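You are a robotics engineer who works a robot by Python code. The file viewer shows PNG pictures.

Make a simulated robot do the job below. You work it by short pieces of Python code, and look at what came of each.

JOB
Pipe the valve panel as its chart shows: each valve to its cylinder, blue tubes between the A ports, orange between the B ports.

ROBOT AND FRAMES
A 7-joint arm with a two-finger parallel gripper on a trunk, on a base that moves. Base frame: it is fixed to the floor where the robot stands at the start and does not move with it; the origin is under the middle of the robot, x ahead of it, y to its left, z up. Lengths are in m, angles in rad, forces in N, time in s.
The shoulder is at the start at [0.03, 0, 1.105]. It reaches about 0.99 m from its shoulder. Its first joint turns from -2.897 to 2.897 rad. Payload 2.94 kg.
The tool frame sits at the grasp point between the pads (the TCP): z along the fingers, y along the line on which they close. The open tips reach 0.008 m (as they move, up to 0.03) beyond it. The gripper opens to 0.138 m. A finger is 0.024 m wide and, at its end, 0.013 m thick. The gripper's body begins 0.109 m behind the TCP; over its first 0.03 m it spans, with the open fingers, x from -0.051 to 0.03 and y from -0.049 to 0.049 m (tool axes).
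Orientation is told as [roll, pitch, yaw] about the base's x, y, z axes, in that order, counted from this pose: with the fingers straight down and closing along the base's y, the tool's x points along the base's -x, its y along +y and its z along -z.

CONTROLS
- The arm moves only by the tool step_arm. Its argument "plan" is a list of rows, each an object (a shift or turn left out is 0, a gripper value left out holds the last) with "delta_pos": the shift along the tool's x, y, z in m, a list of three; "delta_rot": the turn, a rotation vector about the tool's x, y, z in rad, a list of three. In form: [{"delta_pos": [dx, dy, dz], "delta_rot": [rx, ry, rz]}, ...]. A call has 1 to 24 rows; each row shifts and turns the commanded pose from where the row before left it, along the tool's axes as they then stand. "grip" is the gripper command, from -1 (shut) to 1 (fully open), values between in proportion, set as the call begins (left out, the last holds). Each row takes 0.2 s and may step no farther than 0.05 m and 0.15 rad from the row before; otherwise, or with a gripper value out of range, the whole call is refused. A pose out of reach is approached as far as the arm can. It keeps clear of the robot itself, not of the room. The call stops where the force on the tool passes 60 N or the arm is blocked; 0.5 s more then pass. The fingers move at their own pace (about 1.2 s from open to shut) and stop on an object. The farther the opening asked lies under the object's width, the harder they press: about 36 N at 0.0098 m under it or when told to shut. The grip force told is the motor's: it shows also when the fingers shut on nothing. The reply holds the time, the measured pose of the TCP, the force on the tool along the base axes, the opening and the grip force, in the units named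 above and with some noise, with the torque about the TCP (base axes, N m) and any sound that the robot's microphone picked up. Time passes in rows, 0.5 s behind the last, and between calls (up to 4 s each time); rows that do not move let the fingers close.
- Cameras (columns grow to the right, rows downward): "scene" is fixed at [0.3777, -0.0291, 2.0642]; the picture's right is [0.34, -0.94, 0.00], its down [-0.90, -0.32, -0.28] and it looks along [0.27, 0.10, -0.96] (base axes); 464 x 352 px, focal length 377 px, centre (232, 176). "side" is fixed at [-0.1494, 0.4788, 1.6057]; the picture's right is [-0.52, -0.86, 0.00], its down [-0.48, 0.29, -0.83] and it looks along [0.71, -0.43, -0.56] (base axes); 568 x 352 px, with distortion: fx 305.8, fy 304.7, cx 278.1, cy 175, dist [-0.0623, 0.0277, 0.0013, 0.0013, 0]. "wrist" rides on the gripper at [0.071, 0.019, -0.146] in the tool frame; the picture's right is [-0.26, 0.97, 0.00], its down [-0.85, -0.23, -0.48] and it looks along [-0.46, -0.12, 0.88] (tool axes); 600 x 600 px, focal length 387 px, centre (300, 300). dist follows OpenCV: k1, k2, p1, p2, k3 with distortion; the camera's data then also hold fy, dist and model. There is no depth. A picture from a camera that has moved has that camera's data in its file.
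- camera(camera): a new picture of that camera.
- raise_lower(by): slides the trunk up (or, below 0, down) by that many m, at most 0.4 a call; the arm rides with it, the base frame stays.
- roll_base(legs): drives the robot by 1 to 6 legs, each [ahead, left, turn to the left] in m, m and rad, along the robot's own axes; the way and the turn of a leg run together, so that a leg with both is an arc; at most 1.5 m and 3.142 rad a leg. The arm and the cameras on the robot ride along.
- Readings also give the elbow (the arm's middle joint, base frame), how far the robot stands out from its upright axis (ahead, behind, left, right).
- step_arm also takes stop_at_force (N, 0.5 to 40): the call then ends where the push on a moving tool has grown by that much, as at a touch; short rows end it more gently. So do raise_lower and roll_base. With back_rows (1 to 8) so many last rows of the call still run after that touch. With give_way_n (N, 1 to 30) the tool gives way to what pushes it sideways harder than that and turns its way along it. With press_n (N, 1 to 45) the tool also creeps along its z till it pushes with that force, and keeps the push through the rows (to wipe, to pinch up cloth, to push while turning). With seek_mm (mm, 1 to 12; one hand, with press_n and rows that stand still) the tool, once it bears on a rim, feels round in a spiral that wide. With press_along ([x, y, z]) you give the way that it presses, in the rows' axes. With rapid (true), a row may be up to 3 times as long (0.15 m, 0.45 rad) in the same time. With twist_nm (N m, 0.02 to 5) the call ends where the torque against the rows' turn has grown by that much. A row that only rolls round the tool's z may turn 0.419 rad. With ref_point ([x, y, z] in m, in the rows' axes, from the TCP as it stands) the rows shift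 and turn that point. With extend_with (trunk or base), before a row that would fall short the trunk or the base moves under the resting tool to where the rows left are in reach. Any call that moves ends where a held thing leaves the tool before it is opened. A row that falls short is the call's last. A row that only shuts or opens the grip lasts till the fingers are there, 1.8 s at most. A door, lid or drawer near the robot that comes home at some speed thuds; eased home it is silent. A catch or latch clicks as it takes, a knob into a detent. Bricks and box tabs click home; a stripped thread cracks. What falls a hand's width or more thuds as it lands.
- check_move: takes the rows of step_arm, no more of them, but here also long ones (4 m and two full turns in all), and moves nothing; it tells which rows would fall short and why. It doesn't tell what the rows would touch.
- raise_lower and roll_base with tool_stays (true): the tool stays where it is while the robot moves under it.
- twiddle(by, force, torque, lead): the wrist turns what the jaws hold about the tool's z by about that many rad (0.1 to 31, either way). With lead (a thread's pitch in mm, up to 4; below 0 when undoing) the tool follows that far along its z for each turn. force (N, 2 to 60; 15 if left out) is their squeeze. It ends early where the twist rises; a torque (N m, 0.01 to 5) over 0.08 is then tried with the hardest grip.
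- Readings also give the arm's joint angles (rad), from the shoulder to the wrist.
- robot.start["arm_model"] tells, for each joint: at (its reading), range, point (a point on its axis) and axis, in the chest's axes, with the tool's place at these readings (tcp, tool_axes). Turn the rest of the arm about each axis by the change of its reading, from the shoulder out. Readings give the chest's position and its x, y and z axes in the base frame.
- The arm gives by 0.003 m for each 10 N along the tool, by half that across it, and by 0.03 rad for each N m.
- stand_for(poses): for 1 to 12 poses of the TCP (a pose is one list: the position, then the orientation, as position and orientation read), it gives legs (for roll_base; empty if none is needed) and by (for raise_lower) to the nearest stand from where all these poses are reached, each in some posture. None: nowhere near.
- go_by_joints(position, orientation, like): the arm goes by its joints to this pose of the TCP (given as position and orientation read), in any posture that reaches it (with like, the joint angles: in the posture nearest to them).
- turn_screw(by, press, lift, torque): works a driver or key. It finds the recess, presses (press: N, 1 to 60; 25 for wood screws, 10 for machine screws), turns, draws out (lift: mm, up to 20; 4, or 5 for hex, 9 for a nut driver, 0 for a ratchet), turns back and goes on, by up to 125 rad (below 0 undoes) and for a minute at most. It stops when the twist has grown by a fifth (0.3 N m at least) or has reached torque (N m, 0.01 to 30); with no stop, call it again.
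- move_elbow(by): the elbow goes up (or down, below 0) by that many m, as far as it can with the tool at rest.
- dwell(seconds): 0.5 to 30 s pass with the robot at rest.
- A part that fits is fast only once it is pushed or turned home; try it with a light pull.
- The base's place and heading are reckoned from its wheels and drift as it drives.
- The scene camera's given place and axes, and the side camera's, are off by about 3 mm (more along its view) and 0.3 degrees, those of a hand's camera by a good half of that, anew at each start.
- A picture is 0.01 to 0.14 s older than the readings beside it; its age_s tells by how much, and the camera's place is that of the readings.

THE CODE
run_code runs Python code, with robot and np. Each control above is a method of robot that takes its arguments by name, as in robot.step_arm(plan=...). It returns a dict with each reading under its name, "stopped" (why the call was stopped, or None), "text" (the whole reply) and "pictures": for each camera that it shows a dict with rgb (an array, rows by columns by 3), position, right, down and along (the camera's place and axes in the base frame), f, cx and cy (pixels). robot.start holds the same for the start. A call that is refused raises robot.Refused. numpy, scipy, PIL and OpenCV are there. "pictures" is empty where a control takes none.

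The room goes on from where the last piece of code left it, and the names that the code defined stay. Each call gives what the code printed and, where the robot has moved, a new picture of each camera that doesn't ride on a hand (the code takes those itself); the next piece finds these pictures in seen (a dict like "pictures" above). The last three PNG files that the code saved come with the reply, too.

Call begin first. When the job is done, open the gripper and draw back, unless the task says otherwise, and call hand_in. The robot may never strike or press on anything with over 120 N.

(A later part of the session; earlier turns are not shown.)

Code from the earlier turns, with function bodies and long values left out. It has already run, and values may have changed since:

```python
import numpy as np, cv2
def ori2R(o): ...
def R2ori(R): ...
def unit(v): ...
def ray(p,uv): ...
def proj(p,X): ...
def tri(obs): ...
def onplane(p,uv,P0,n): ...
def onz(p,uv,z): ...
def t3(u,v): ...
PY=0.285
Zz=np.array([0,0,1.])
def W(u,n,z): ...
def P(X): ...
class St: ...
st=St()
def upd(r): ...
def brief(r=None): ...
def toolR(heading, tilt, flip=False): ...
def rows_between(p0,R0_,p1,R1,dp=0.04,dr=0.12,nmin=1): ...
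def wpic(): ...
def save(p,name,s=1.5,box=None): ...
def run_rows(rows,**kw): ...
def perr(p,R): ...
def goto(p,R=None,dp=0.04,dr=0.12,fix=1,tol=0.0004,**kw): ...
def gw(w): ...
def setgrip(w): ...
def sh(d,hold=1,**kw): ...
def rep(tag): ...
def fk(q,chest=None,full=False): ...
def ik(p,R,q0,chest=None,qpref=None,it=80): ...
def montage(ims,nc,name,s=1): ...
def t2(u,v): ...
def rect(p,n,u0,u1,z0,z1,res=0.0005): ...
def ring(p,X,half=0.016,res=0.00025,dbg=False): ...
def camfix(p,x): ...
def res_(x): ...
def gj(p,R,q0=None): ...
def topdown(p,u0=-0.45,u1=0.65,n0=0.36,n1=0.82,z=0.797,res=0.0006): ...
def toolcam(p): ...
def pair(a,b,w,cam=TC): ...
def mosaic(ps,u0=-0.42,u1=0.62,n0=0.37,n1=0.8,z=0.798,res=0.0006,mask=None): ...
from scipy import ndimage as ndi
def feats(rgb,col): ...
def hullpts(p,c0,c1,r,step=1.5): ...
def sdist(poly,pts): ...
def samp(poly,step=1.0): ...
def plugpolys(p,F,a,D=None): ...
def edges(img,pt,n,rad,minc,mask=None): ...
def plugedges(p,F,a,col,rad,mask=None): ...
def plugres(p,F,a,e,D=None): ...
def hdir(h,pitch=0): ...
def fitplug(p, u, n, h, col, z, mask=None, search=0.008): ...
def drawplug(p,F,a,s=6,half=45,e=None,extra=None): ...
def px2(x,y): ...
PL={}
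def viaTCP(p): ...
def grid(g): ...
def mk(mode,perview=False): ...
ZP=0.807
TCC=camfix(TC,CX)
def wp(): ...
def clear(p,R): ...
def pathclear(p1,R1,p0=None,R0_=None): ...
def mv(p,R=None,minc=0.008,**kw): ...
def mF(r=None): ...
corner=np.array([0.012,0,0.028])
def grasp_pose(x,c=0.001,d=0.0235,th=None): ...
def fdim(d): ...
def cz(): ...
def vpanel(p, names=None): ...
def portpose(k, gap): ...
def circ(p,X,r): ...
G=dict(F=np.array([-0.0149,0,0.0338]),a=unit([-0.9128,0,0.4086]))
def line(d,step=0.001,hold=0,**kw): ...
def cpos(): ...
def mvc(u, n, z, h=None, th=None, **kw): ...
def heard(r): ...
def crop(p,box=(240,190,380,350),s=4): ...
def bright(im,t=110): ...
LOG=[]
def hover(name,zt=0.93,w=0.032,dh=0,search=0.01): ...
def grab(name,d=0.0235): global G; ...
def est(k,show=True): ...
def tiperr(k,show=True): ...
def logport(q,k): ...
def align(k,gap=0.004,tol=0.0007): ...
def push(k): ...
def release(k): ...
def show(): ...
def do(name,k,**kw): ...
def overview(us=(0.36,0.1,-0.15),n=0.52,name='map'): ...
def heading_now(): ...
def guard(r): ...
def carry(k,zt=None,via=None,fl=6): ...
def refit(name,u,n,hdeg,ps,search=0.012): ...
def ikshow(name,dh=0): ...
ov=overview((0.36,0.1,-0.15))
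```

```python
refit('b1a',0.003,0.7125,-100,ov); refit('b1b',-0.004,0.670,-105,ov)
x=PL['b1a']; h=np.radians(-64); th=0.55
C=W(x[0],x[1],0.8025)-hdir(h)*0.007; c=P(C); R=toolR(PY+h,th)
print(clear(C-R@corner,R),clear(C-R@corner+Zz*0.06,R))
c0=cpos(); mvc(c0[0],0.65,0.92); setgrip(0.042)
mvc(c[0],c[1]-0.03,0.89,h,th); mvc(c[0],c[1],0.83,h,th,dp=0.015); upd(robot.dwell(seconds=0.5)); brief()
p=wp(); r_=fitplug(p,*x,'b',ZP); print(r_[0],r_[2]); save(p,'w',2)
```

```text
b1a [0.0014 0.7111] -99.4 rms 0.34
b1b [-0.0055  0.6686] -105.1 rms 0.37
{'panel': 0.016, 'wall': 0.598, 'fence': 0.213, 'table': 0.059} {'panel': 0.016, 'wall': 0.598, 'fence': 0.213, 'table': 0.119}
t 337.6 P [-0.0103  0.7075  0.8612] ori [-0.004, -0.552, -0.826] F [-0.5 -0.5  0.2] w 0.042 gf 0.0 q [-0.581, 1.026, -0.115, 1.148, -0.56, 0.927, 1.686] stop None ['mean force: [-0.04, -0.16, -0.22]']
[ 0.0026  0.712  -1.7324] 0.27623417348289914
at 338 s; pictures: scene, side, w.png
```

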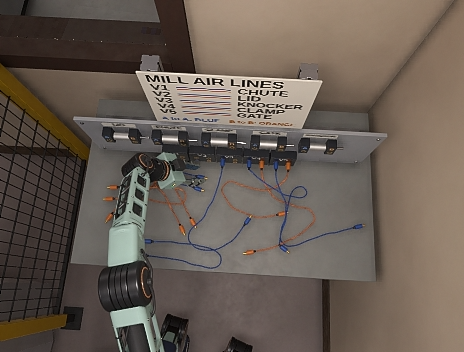

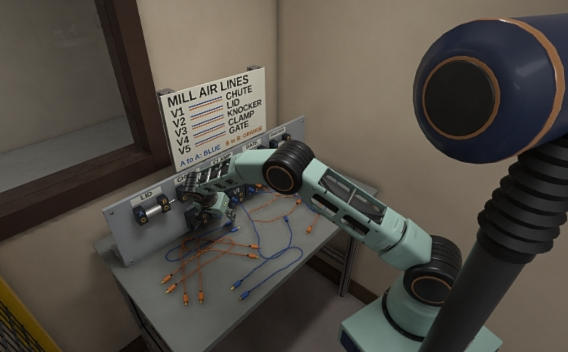

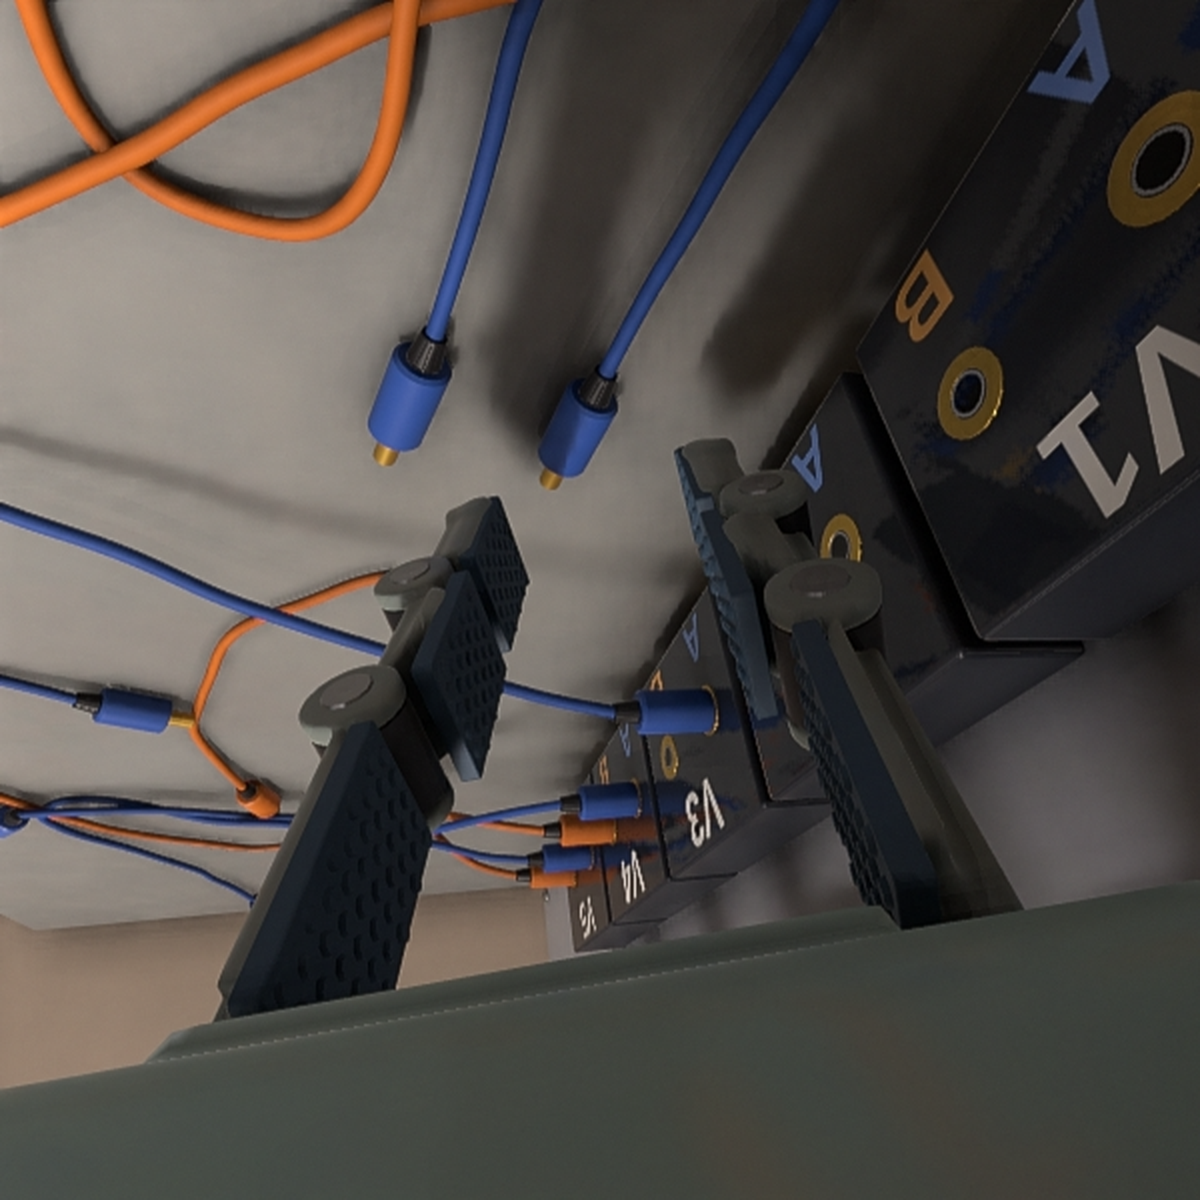

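```python
x=r_[0]; PL['b1a']=x
C=W(x[0],x[1],0.8025)-hdir(h)*0.008; c=P(C)
setgrip(0.038)
r=mvc(c[0],c[1],0.8025,h,th,dp=0.004,stop_at_force=4); upd(robot.dwell(seconds=0.5)); brief(); print(cpos(),c); pa=wp()
setgrip(0.024); pb=wp(); setgrip(0); upd(robot.dwell(seconds=0.5)); brief(); pc=wp()
montage([bright(crop(q,(225,190,375,340))) for q in (pa,pb,pc)],3,'w')
```

```text
t 340.8 P [-0.0093  0.7051  0.8321] ori [0.002, -0.553, -0.84] F [ 0.   0.4 -0.5] w 0.0381 gf 0.1 q [-0.581, 1.07, -0.119, 1.154, -0.578, 0.887, 1.733] stop None ['mean force: [0.06, -0.3, 0.28]']
[-0.0053  0.7071  0.802 ] [-0.0046  0.7085  0.8025]
t 343.1 P [-0.0086  0.7059  0.8325] ori [0.004, -0.557, -0.838] F [-0.6 -0.7  1.9] w 0.0132 gf 35.7 q [-0.583, 1.07, -0.119, 1.154, -0.578, 0.887, 1.735] stop None ['mean force: [0.29, 0.21, 1.56]']
at 343 s; pictures: scene, side, w.png
```

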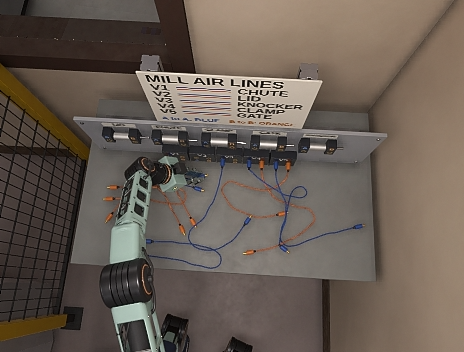

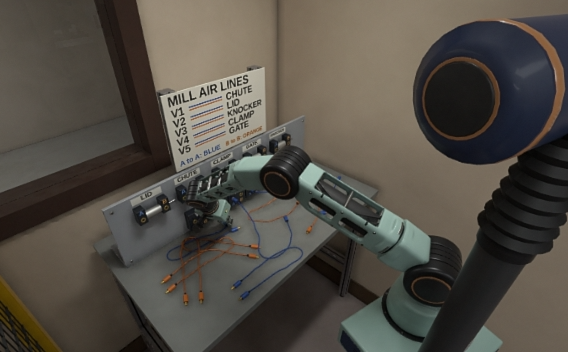

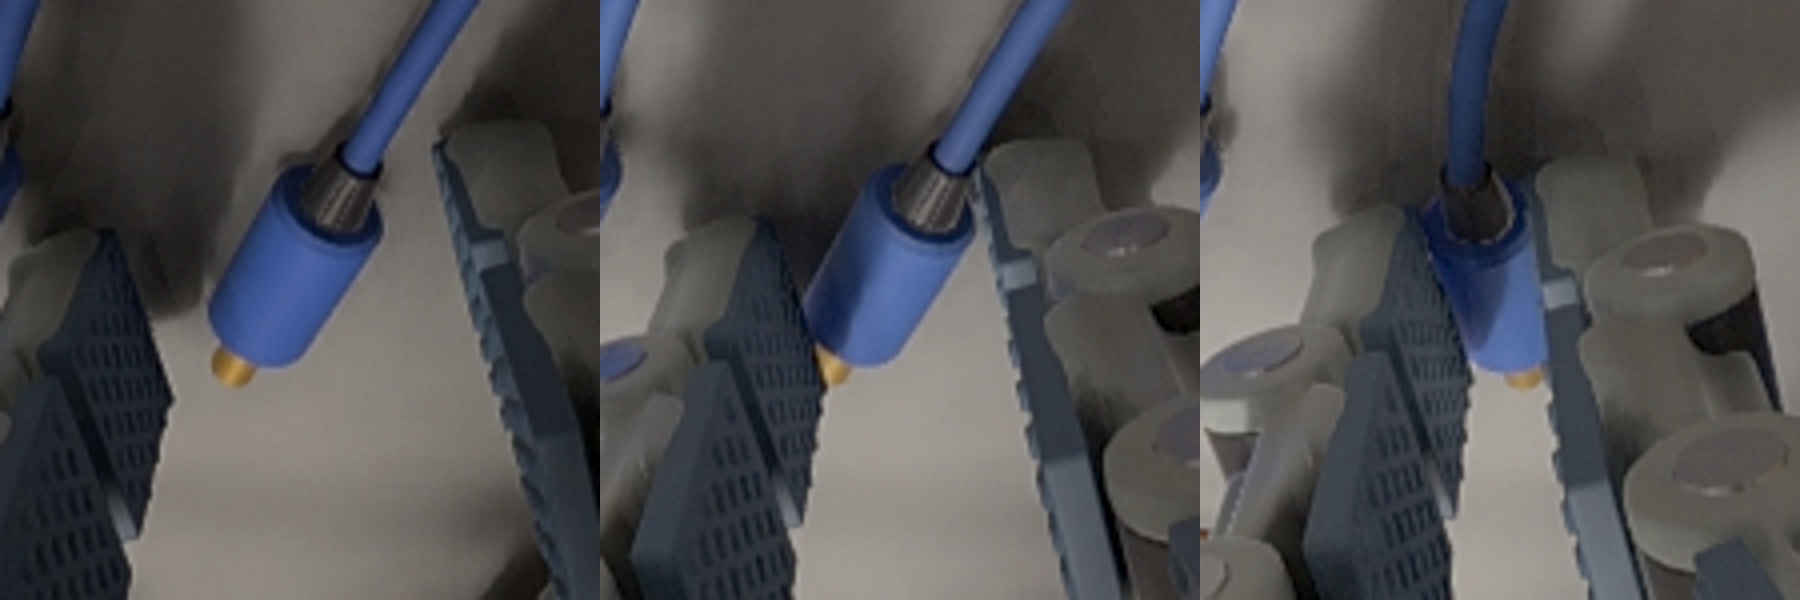

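```python
line(Zz*0.006,0.003,1)
h2=np.radians(-45); mvc(c[0]+0.002,c[1]-0.006,0.808,h2,th,dp=0.004,dr=0.05)
mvc(c[0]+0.002,c[1]-0.006,0.8025,h2,th,dp=0.002,stop_at_force=3); upd(robot.dwell(seconds=0.5)); print(cpos(),mF())
setgrip(0.032); cc=cpos(); X=W(*cc)+hdir(h2)*0.008
line(Zz*0.033,0.01,2)
xx=np.array([*P(X)[:2],h2]); gp,gR=grasp_pose(xx); mv(gp+Zz*0.035,gR,dp=0.01,dr=0.05); upd(robot.dwell(seconds=0.5))
p=wp(); r_=fitplug(p,*xx,'b',ZP); print(r_[0],np.degrees(r_[0][2]),r_[2]); PL['b1a']=r_[0]; print(clear(*grasp_pose(r_[0])))
a=hdir(r_[0][2]); save(bright(drawplug(p,W(*r_[0][:2],ZP)+a*0.012,a,5,90,r_[1])),'w',1)
```

```text
STOPPED stopped in row 5: the force on the tool changed by as much as was asked; the commanded pose now lies on the row's line, as far along as the tool got
t 347.7 P [-0.0035  0.6986  0.8327] ori [-0.005, -0.553, -0.5] F [-0.8  0.3 -0.2] w 0.0132 gf 35.9 q [-0.559, 0.942, -0.115, 1.422, -0.707, 0.586, 1.564] stop stopped in row 5: the force on the tool changed by as much as was asked; the commanded pose now lies on the row's line, as far along as the tool got ["joints allow a turn about the tool's z of: [2.618, -4.712]", "stopped in row 5: the force on the tool changed by as much as was asked; the commanded pose now lies on the row's line, as far along as the tool got"]
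[-0.0001  0.7017  0.8026] [-0.2416  0.0291 -0.12  ]
[ 0.0161  0.7085 -1.4892] -85.3249846920249 0.2360605906928155
{'panel': 0.003, 'wall': 0.589, 'fence': 0.241, 'table': 0.062}
at 352 s; pictures: scene, side, w.png
```

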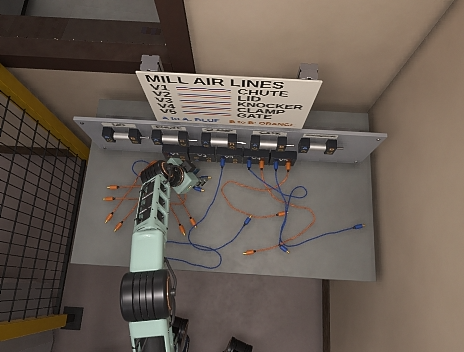

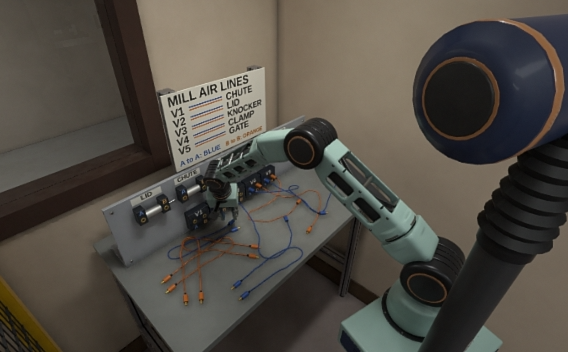

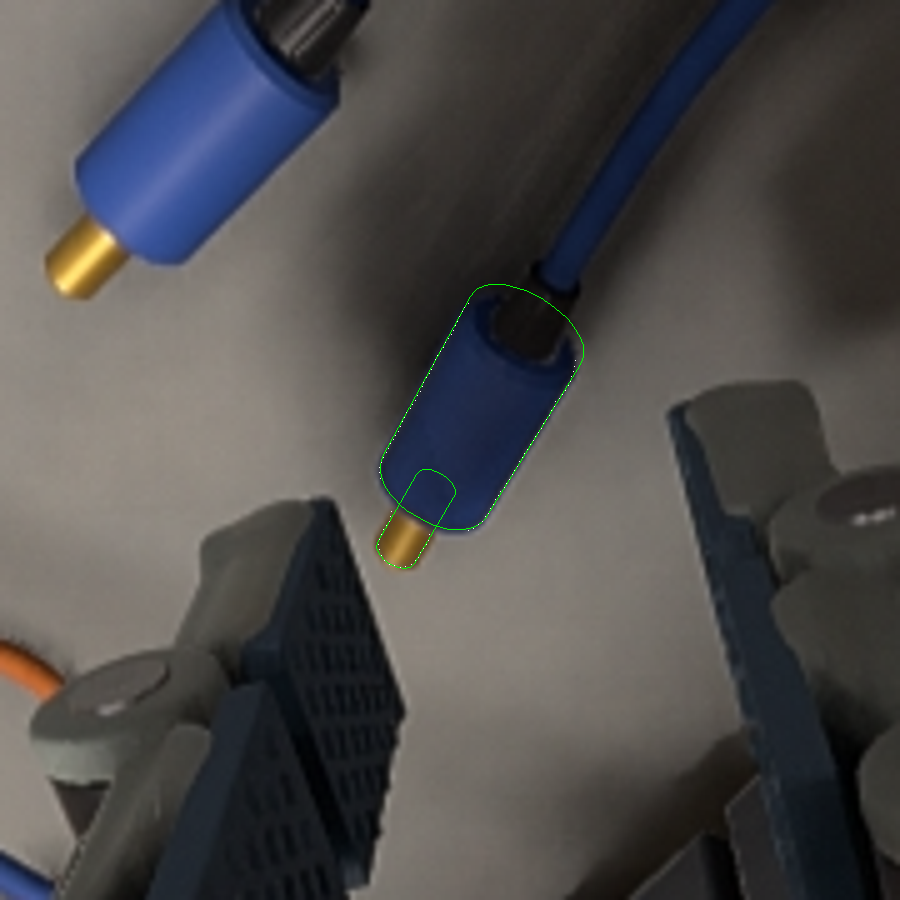

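```python
src11 = r'''
def inhand(p,col):
    # slide the model along its axis until the body's front edge and the stem's tip fit
    q=dict(TCC); q['rgb']=p['rgb']; q['ft'+col]=feats(p['rgb'],col); F=G['F'].copy(); a=G['a']
    body,gold=q['ft'+col]; best=[]
    up=np.array([-a[2],0,a[0]])
    for s in np.arange(-0.007,0.0071,0.0002):
        Fs=F+a*s; B,S,_=plugpolys(q,Fs,a); pt,n=samp(B,0.7); d=unit(proj(q,Fs+a*0.01)-proj(q,Fs)); e=np.array([d[1],-d[0]])
        k=(n@d>0.6)&(sdist(S,pt)>1.0)&((pt-proj(q,Fs))@e*np.sign(e[0])<0)
        f=lambda im,Q:ndi.map_coordinates(im,[Q[:,1],Q[:,0]],order=1)
        sb=(f(body,pt[k]-n[k]*0.9)-f(body,pt[k]+n[k]*0.9)).mean()
        pt,n=samp(S,0.5); k=(n@d>0.6)&((pt-proj(q,Fs+a*0.011))@e*np.sign(e[0])<1)
        best.append((sb+0.5*(f(gold,pt[k]-n[k]*0.9)-f(gold,pt[k]+n[k]*0.9)).mean(),s))
    return max(best)
def grab(name,d=0.0235,dh=0,th=None):
    global G
    x=PL[name]; ht=x[2]+dh; gp,gR=grasp_pose(x+[0,0,dh],d=d,th=th)
    guard(mv(gp+Zz*0.008,gR,dp=0.008,stop_at_force=5))
    for i in range(6):
        upd(robot.dwell(seconds=0.5)); p=wp(); r_=fitplug(p,*x,name[0],ZP,search=0)
        if r_ is None or r_[2]>0.9: save(p,'w',1.5); raise Exception('lost the plug')
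        x=r_[0]; a=hdir(ht if dh else x[2]); F=W(*x[:2],ZP)+a*0.012; Ft=p['cR'].T@(F-p['cp']); at=p['cR'].T@a
        C=p['cp']+p['cR']@corner; zc=0.65*cpos()[2]+0.35*C[2]; b=np.cross(Zz,a)
        ea=(F-C)@a-d; eb=(F-a*0.014-C)@b; ez=0.8014-zc
        print('  along %.1f side %.1f height %.1f yaw %.1f'%(ea*1e3,eb*1e3,(zc-0.8)*1e3,np.degrees(at[1])),'F',mF().round(1))
        if abs(ea)<0.0016 and abs(eb)<0.0015 and -0.001<ez<0.0011 and mF()[2]<2.5: break
        if mF()[2]>6: line(Zz*0.01,0.005,1); raise Exception('pressing on something')
        g=1 if i==0 else 0.7
        dz=ez*g+(0.0007 if i==0 else 0)+(0.001 if mF()[2]>2.5 else 0)
        line(a*ea*g*(abs(ea)>0.0007)+b*eb*g*(abs(eb)>0.0007)+Zz*dz,0.003,2)
    else:
        if not(abs(ea)<0.003 and abs(eb)<0.003 and abs(ez)<0.002): raise Exception('not settled')
    PL[name]=x
    if dh: setgrip(0.02)
    setgrip(0); upd(robot.dwell(seconds=0.5)); w=st.last['grip_width']
    guard(line(Zz*0.025,0.008,2,stop_at_force=6)); p=wp(); w2=st.last['grip_width']
    G=dict(F=np.array([Ft[0],0,Ft[2]]),a=unit([at[0],0,at[2]]),name=name)
    sc_,s=inhand(p,name[0]); print('held',w,w2,G['F'],G['a'],'slide %.1f mm (score %.0f)'%(s*1e3,sc_))
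    if dh and sc_>8: G['F']=G['F']+G['a']*s
    Fw=p['cp']+p['cR']@G['F']; LOG.append(bright(drawplug(p,Fw,p['cR']@G['a'],8,38)[:600,:600]))
    if not(0.0115<w2<0.0142): raise Exception('odd width')
    return p
'''
open('/workdir/h11.py','w').write(src11); exec(src11)
dh=np.radians(22); gp,gR=grasp_pose(PL['b1a']+[0,0,dh]); print(clear(gp,gR))
try:
    setgrip(0.034); mv(gp+Zz*0.035,gR,dp=0.01,dr=0.05); grab('b1a',dh=dh)
finally: show()
```

```text
{'panel': 0.012, 'wall': 0.569, 'fence': 0.242, 'table': 0.062}
  along -0.1 side -1.0 height 8.6 yaw -0.1 F [0.1 0.2 0.4]
  along 1.1 side 0.5 height 2.2 yaw -0.1 F [0.3 0.8 1.2]
held 0.0134 0.0134 [-0.0125  0.      0.0335] [-0.9134  0.      0.4071] slide 1.2 mm (score 59)
at 362 s; pictures: scene, side, log.png
```

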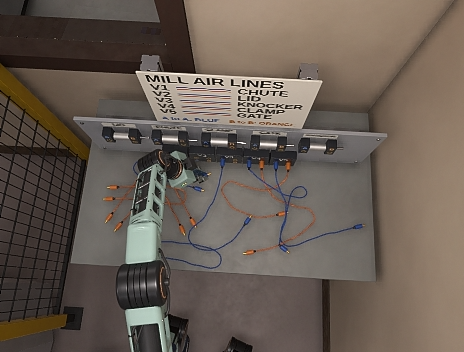

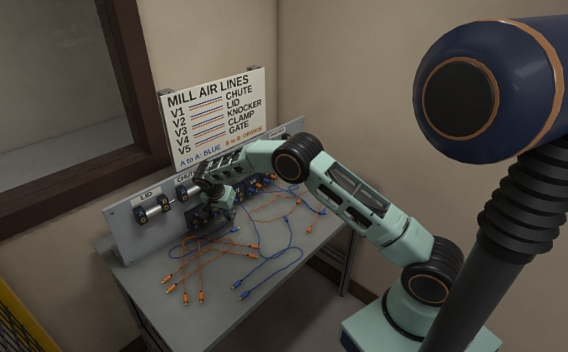

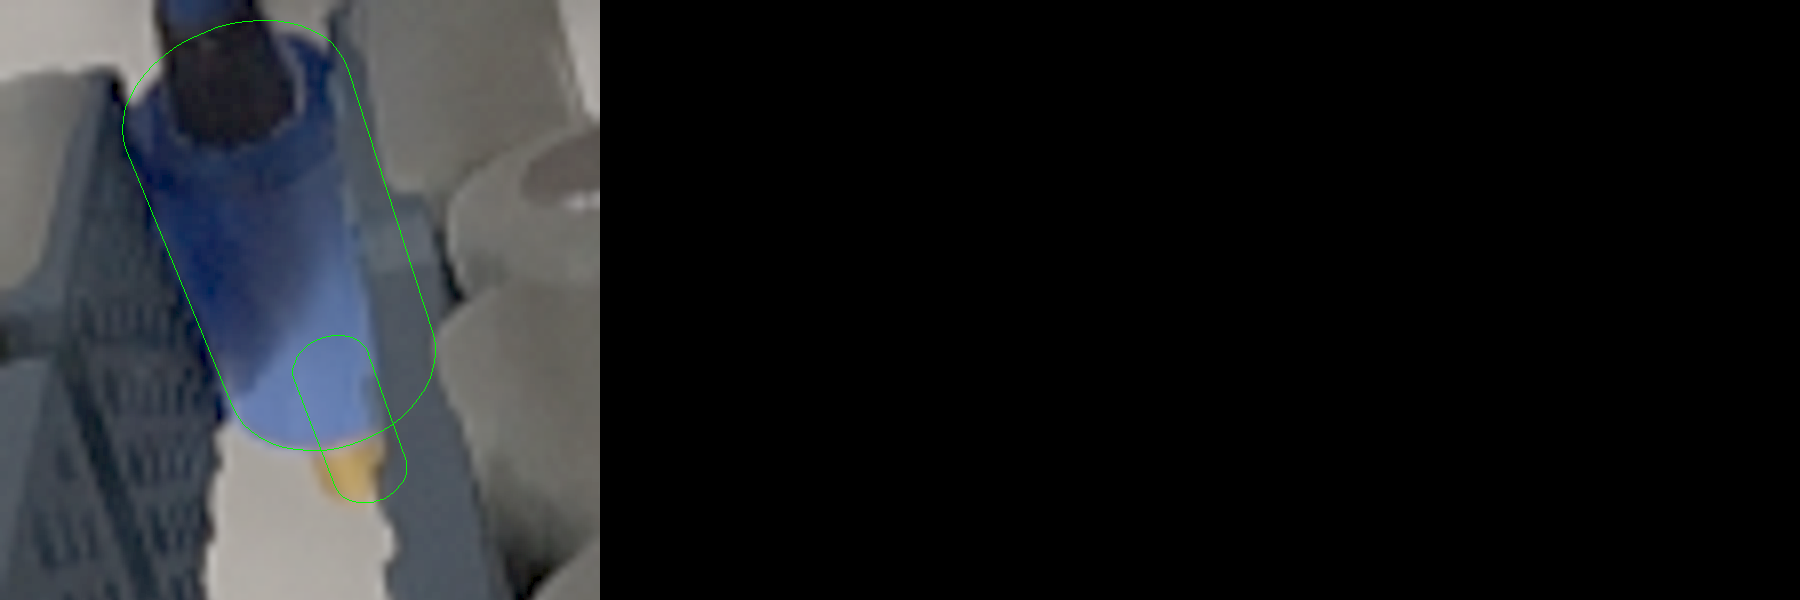

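```python
try:
    guard(mvc(0.0,0.68,0.85,dp=0.01,stop_at_force=6))
    carry('V2A',zt=0.86,via=[(-0.005,0.675)]); align('V2A'); push('V2A'); release('V2A')
finally: show()
ov=overview((0.1,-0.15)); print(st.q)
```

```text
at V2A q [-0.068  0.848  0.401  1.452 -0.62   0.527  0.478] {'panel': 0.046, 'wall': 0.564, 'fence': 0.352, 'table': 0.113} F [ 0.4 -0.1  0.1]
 tip tcp [ -3.2 -11.7   1.3] vis [ -3.4 -11.2   1.5] 3 rings; F [ 0.4 -0.1  0.1] w 0.0134 []
 tip tcp [ 2.3 -3.  -1.6] vis [ 1.9 -2.5 -2.1] 3 rings; F [-0.  -0.1 -0.3] w 0.0134 []
 tip tcp [ 1.2 -2.4  0. ] vis [ 0.8 -2.4 -1.1] 3 rings; F [-0.2  0.1 -0. ] w 0.0134 []
 tip tcp [ 1.1 -4.   1.5] vis [ 1.  -4.3  1.2] 3 rings; F [-0.1  0.  -0.1] w 0.0134 []
 tip tcp [-0.3 -4.9  0.7] vis [ 0.  -4.3  0. ] 3 rings; F [-0.2 -0.  -0.4] w 0.0134 []
 tip tcp [ 0.8  6.6 -0.3] vis [-0.4  6.3 -0.8] 3 rings; F [ 0.5 -4.5 -0.3] w 0.0134 []
 tip tcp [ 1.1  6.4 -0.9] vis [-0.4  6.9 -0.7] 3 rings; F [ 1.  -6.8  0.4] w 0.0134 []
 tip tcp [ 0.5  6.7 -0.8] vis [-0.4  7.7 -0.7] 3 rings; F [ 1.2 -9.   1.2] w 0.0134 []
 tip tcp [ 0.9  8.4 -0.7] vis [-0.3  8.5 -0.8] 3 rings; F [ -0.2 -11.5  -0.3] w 0.0134 []
 tip tcp [-0.8 11.5 -0.5] vis [-0.2 11.7 -0.7] 3 rings; F [-0.  -9.   0.3] w 0.0134 ['heard: snap']
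 tip tcp [-0.8 11.1 -2. ] vis [-0.2 12.6 -0.7] 3 rings; F [  0.8 -11.8   0.6] w 0.0134 []
 tip tcp [-0.5 11.1 -2.1] vis [-0.1 12.6 -0.8] 3 rings; F [  0.7 -16.4   1.6] w 0.0127 []
 tip tcp [-0.4 11.1 -2.1] vis [-0.2 12.7 -0.7] 3 rings; F [ 0.4 -3.6 -0.3] w 0.0127 []
 tip tcp [-0.4 11.  -1.9] vis [-0.1 12.5 -0.5] 3 rings; F [0.6 1.2 1.5] w 0.0127 []
 tip tcp [ 1.4 12.1 -0.8] vis [-0.2 12.6 -0.6] 3 rings; F [0.2 5.7 0.3] w 0.0127 []
DONE V2A b1a pull 5.7
[-0.15   0.597  0.663  1.379 -0.305  1.389  0.538]
at 400 s; pictures: scene, side, log.png, map.png
```

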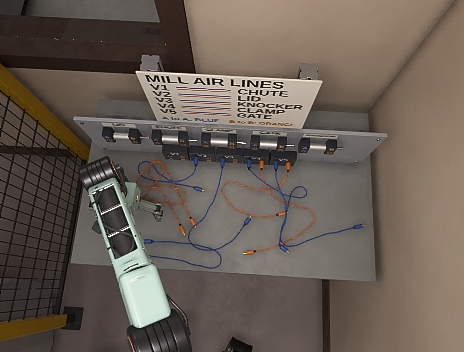

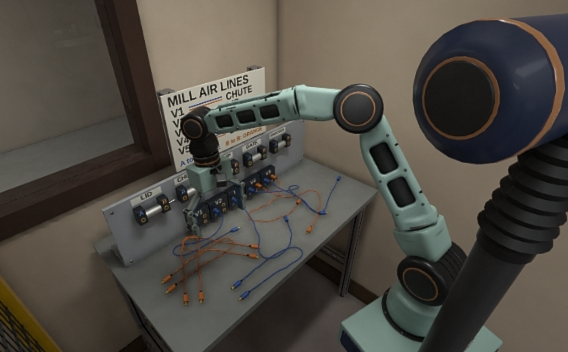

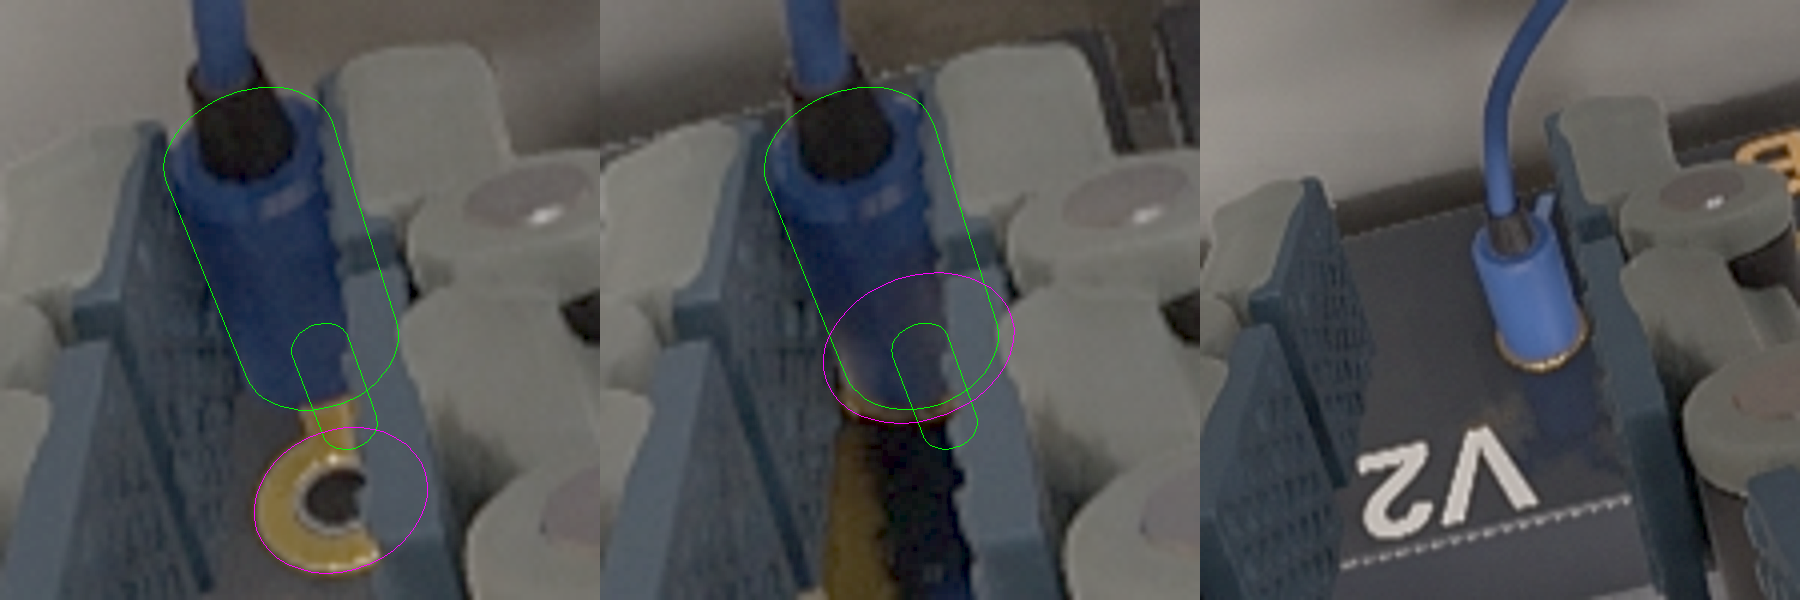

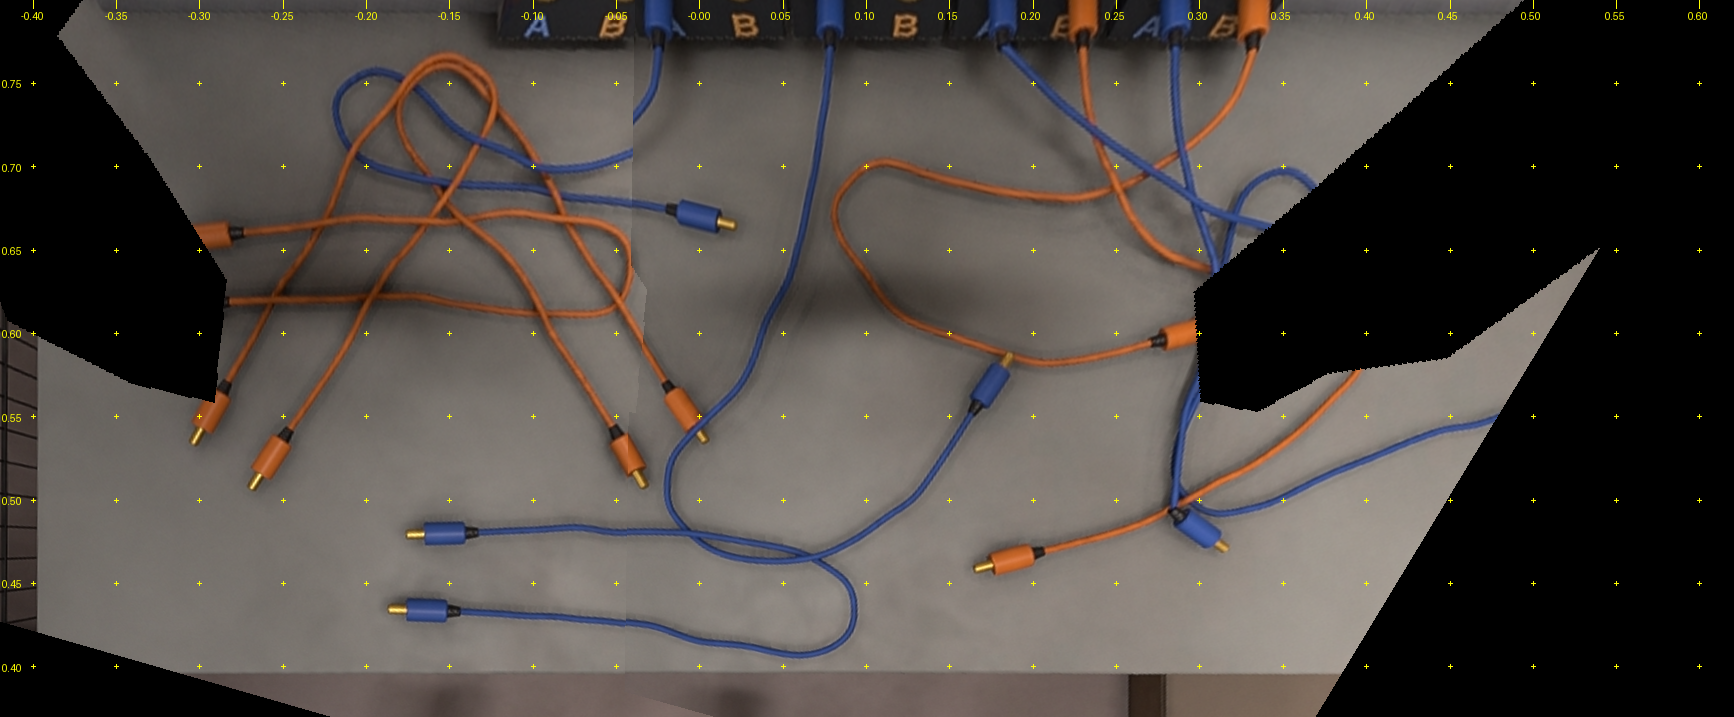

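```python
mv(W(-0.15,0.66,0.92),toolR(PY,-0.05)); upd(robot.dwell(seconds=0.5)); pA=wp()
mv(W(-0.13,0.64,0.93),toolR(PY,0.1)); upd(robot.dwell(seconds=0.5)); pB=wp()
mv(W(0.02,0.52,0.93),toolR(PY,-0.1)); upd(robot.dwell(seconds=0.5)); pC=wp()
save(mosaic([pA],-0.33,0.04,0.56,0.79,z=0.804,res=0.00022),'w',1)
save(mosaic([pB],-0.33,0.04,0.56,0.79,z=0.804,res=0.00022),'w2',1)
save(mosaic([pC],-0.1,0.2,0.39,0.6,z=0.804,res=0.00025),'w3',1)
```

```text
at 406 s; pictures: scene, side, w.png, w2.png, w3.png
```

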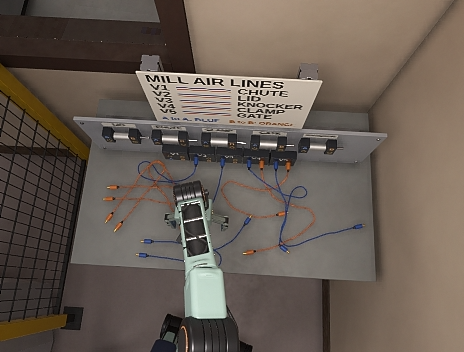

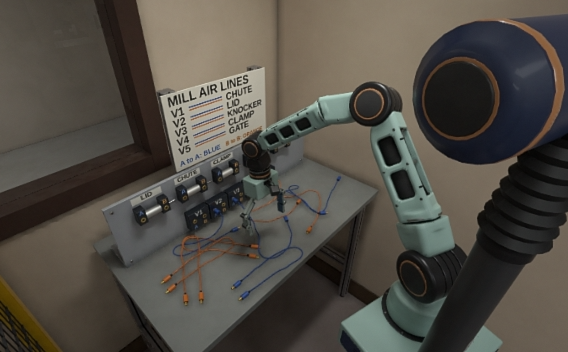

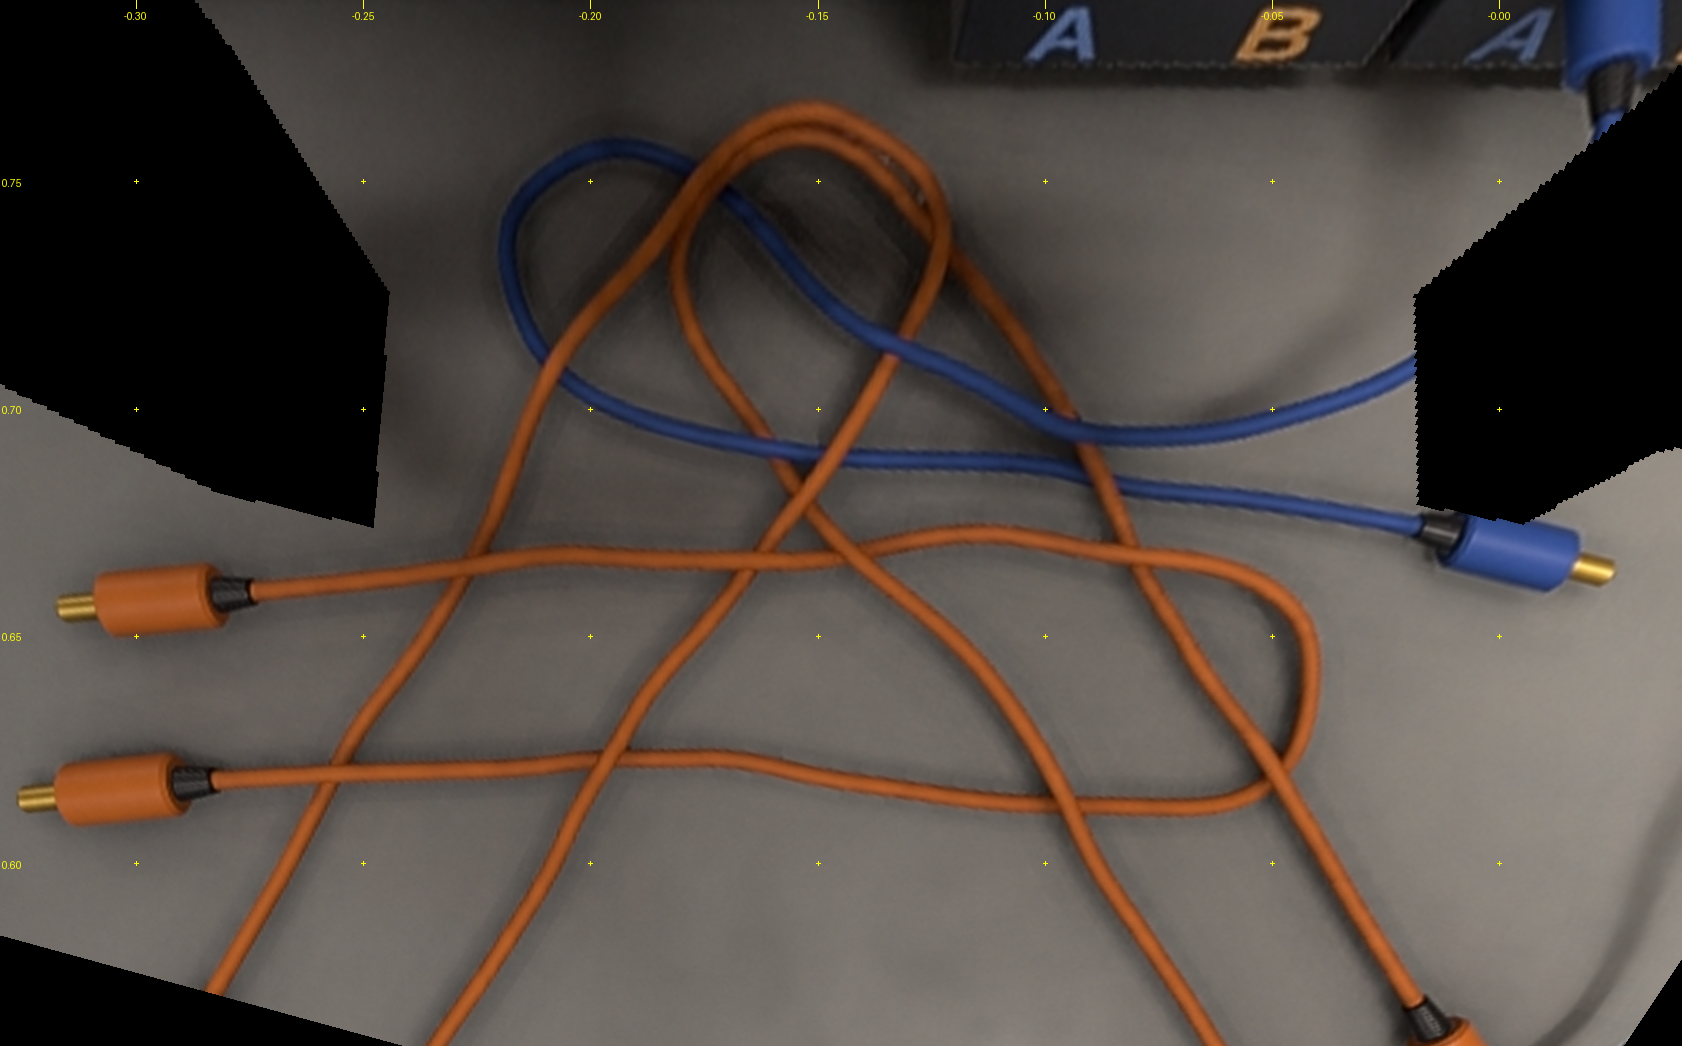

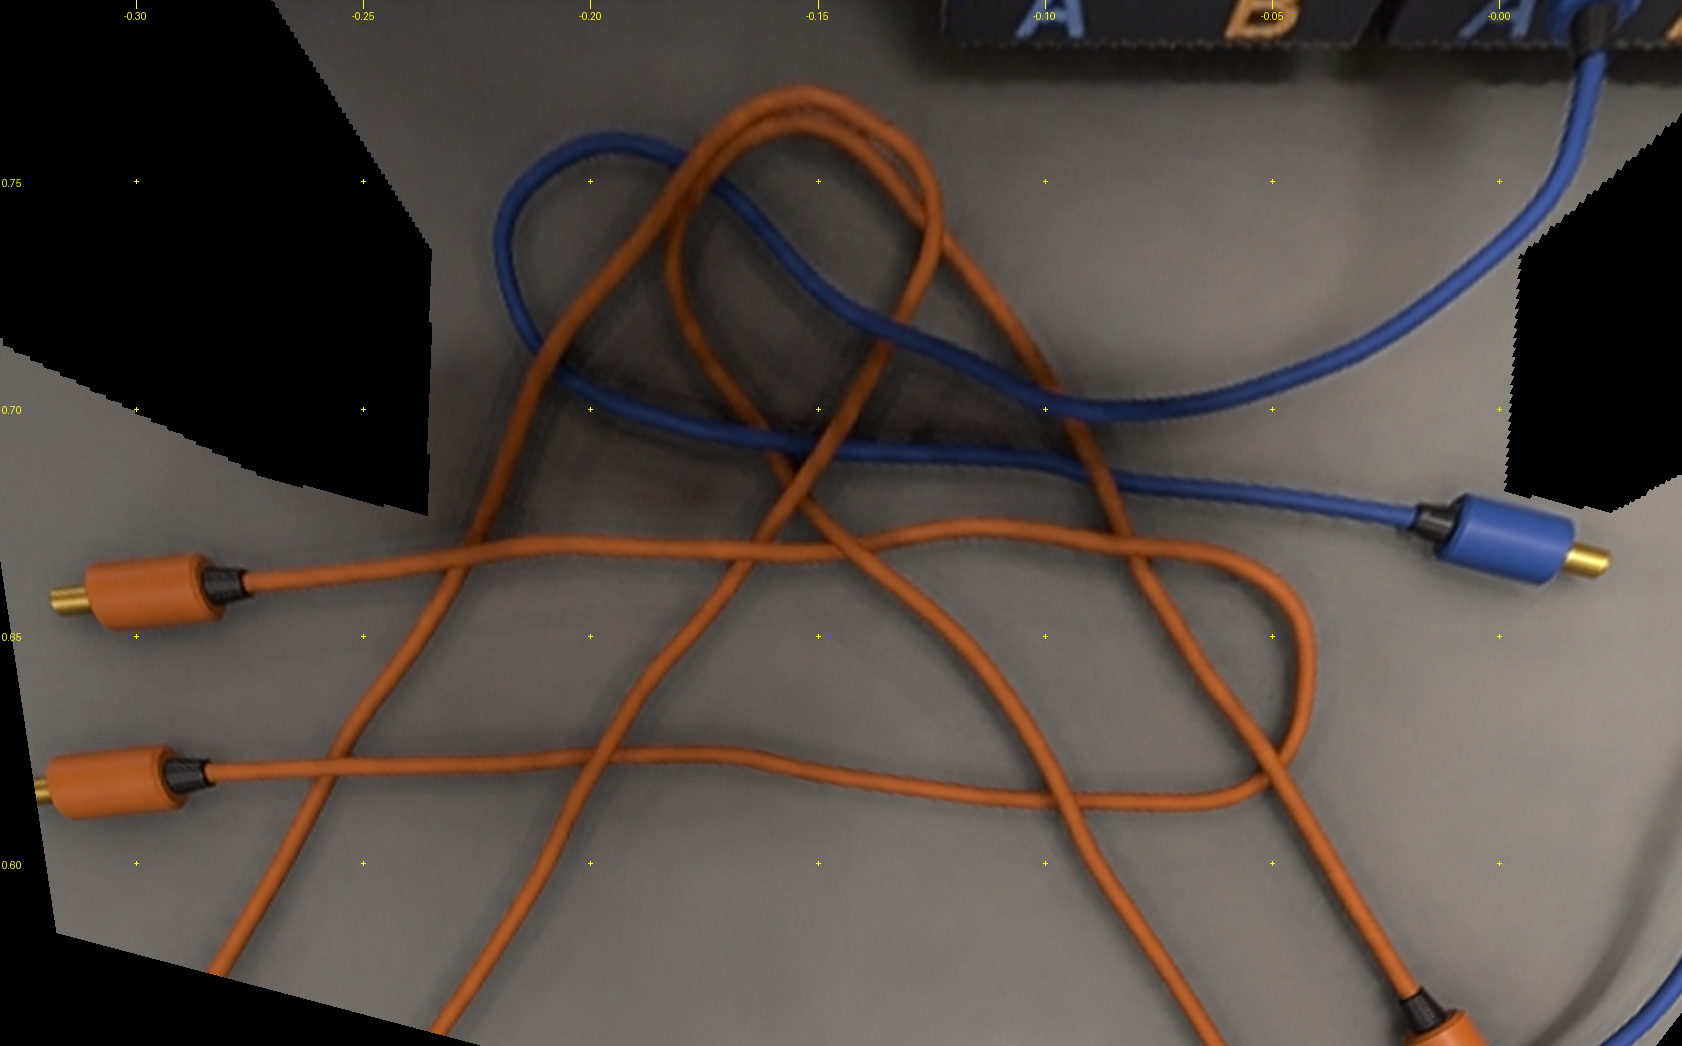

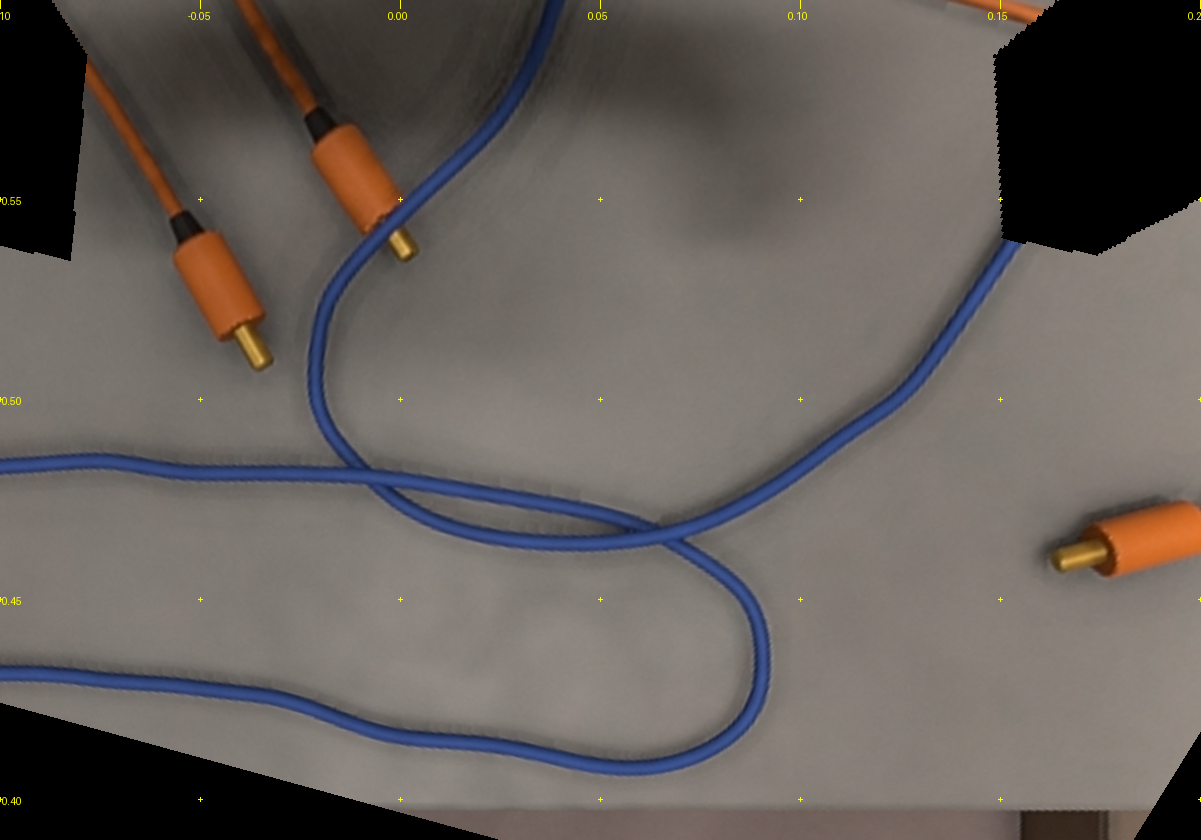

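```python
refit('o3b',-0.043,0.527,-150,[pC]+ov); ikshow('o3b')
try:
    hover('o3b'); grab('o3b'); carry('V2B',via=[(-0.02,0.57),(0.015,0.63)]); align('V2B'); push('V2B'); release('V2B')
finally: show()
ov=overview((0.1,-0.17)); print(st.q)
```

```text
o3b [-0.0451  0.5284] -150.2 rms 0.40
o3b {'panel': 0.043, 'wall': 0.605, 'fence': 0.257, 'table': 0.062}
   [-0.8   1.09 -0.6   1.24  0.37  1.34  2.56] 0.0
   [-0.47  1.   -0.    1.24 -0.14  1.3   2.87] 0.0
   [-0.3   1.02  0.3   1.24 -0.38  1.34  3.  ] 0.0062
clear at grasp {'panel': 0.043, 'wall': 0.605, 'fence': 0.257, 'table': 0.062} hover {'panel': 0.043, 'wall': 0.605, 'fence': 0.257, 'table': 0.097}
hover fit [-0.046   0.5282 -2.6262] moved [-0.9 -0.2 -0.3] rms 0.33 96 21 q [-0.456  0.951  0.028  1.229 -0.155  1.368  2.869]
  along 1.5 side 0.3 height 8.1 yaw -0.1 F [-0.2  0.1 -0. ]
  along -0.7 side 0.8 height 3.2 yaw -0.1 F [ 0.1 -0.1  0. ]
  along -1.1 side -0.4 height 1.9 yaw -0.2 F [-0.1 -0.4 -0.4]
held 0.0134 0.0134 [-0.011   0.      0.0314] [-0.9143  0.      0.4049] slide -0.2 mm (score 45)
at V2B q [ 0.105  0.909  0.569  1.431 -0.789  0.578  0.496] {'panel': 0.042, 'wall': 0.519, 'fence': 0.397, 'table': 0.107} F [-0.1  0.2 -0.4]
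 tip tcp [  0.1 -11.4  -2.7] vis [ -0.7 -10.4  -2.4] 3 rings; F [-0.1  0.2 -0.4] w 0.0132 []
 tip tcp [-0.  -5.7  0. ] vis [-0.4 -5.  -0.2] 3 rings; F [0. 0. 0.] w 0.0132 []
 tip tcp [-0.7  3.6  1.7] vis [0.  4.3 0.6] 3 rings; F [-0.2 -0.1 -0.3] w 0.0127 []
 tip tcp [-0.7  3.5  1.6] vis [0.  4.3 0.6] 3 rings; F [-0.1 -6.1  1.3] w 0.0127 []
 tip tcp [0.5 4.3 1.2] vis [0.  5.4 0.6] 3 rings; F [ 0.5 -9.   0.9] w 0.0127 []
 tip tcp [0.2 6.1 0.3] vis [0.  6.2 0.6] 3 rings; F [  0.6 -11.6   1.6] w 0.0127 []
 tip tcp [-0.2  8.8  0.4] vis [0.  8.7 0.6] 3 rings; F [-0.5 -9.2  1.1] w 0.0127 ['heard: snap']
 tip tcp [ 0.3 10.3  0.4] vis [ 0.  10.2  0.6] 2 rings; F [ -0.2 -10.6   1.6] w 0.0127 []
 tip tcp [ 0.3 10.3  0.4] vis [ 0.1 10.2  0.6] 2 rings; F [  0.  -17.2   4. ] w 0.0127 []
 tip tcp [ 0.4 10.3  0.4] vis [ 0.1 10.2  0.7] 2 rings; F [-0.9 -2.6  1.3] w 0.0127 []
 tip tcp [ 0.4 10.2  0.6] vis [ 0.  10.1  0.7] 2 rings; F [-2.1  0.9  0.9] w 0.0127 []
 tip tcp [1.6 9.6 1.6] vis [ 0.1 10.   0.8] 2 rings; F [-0.8  6.5 -0.9] w 0.0127 []
DONE V2B o3b pull 6.5
[-0.091  0.651  0.841  1.381 -0.415  1.415  0.653]
at 462 s; pictures: scene, side, log.png, map.png
```

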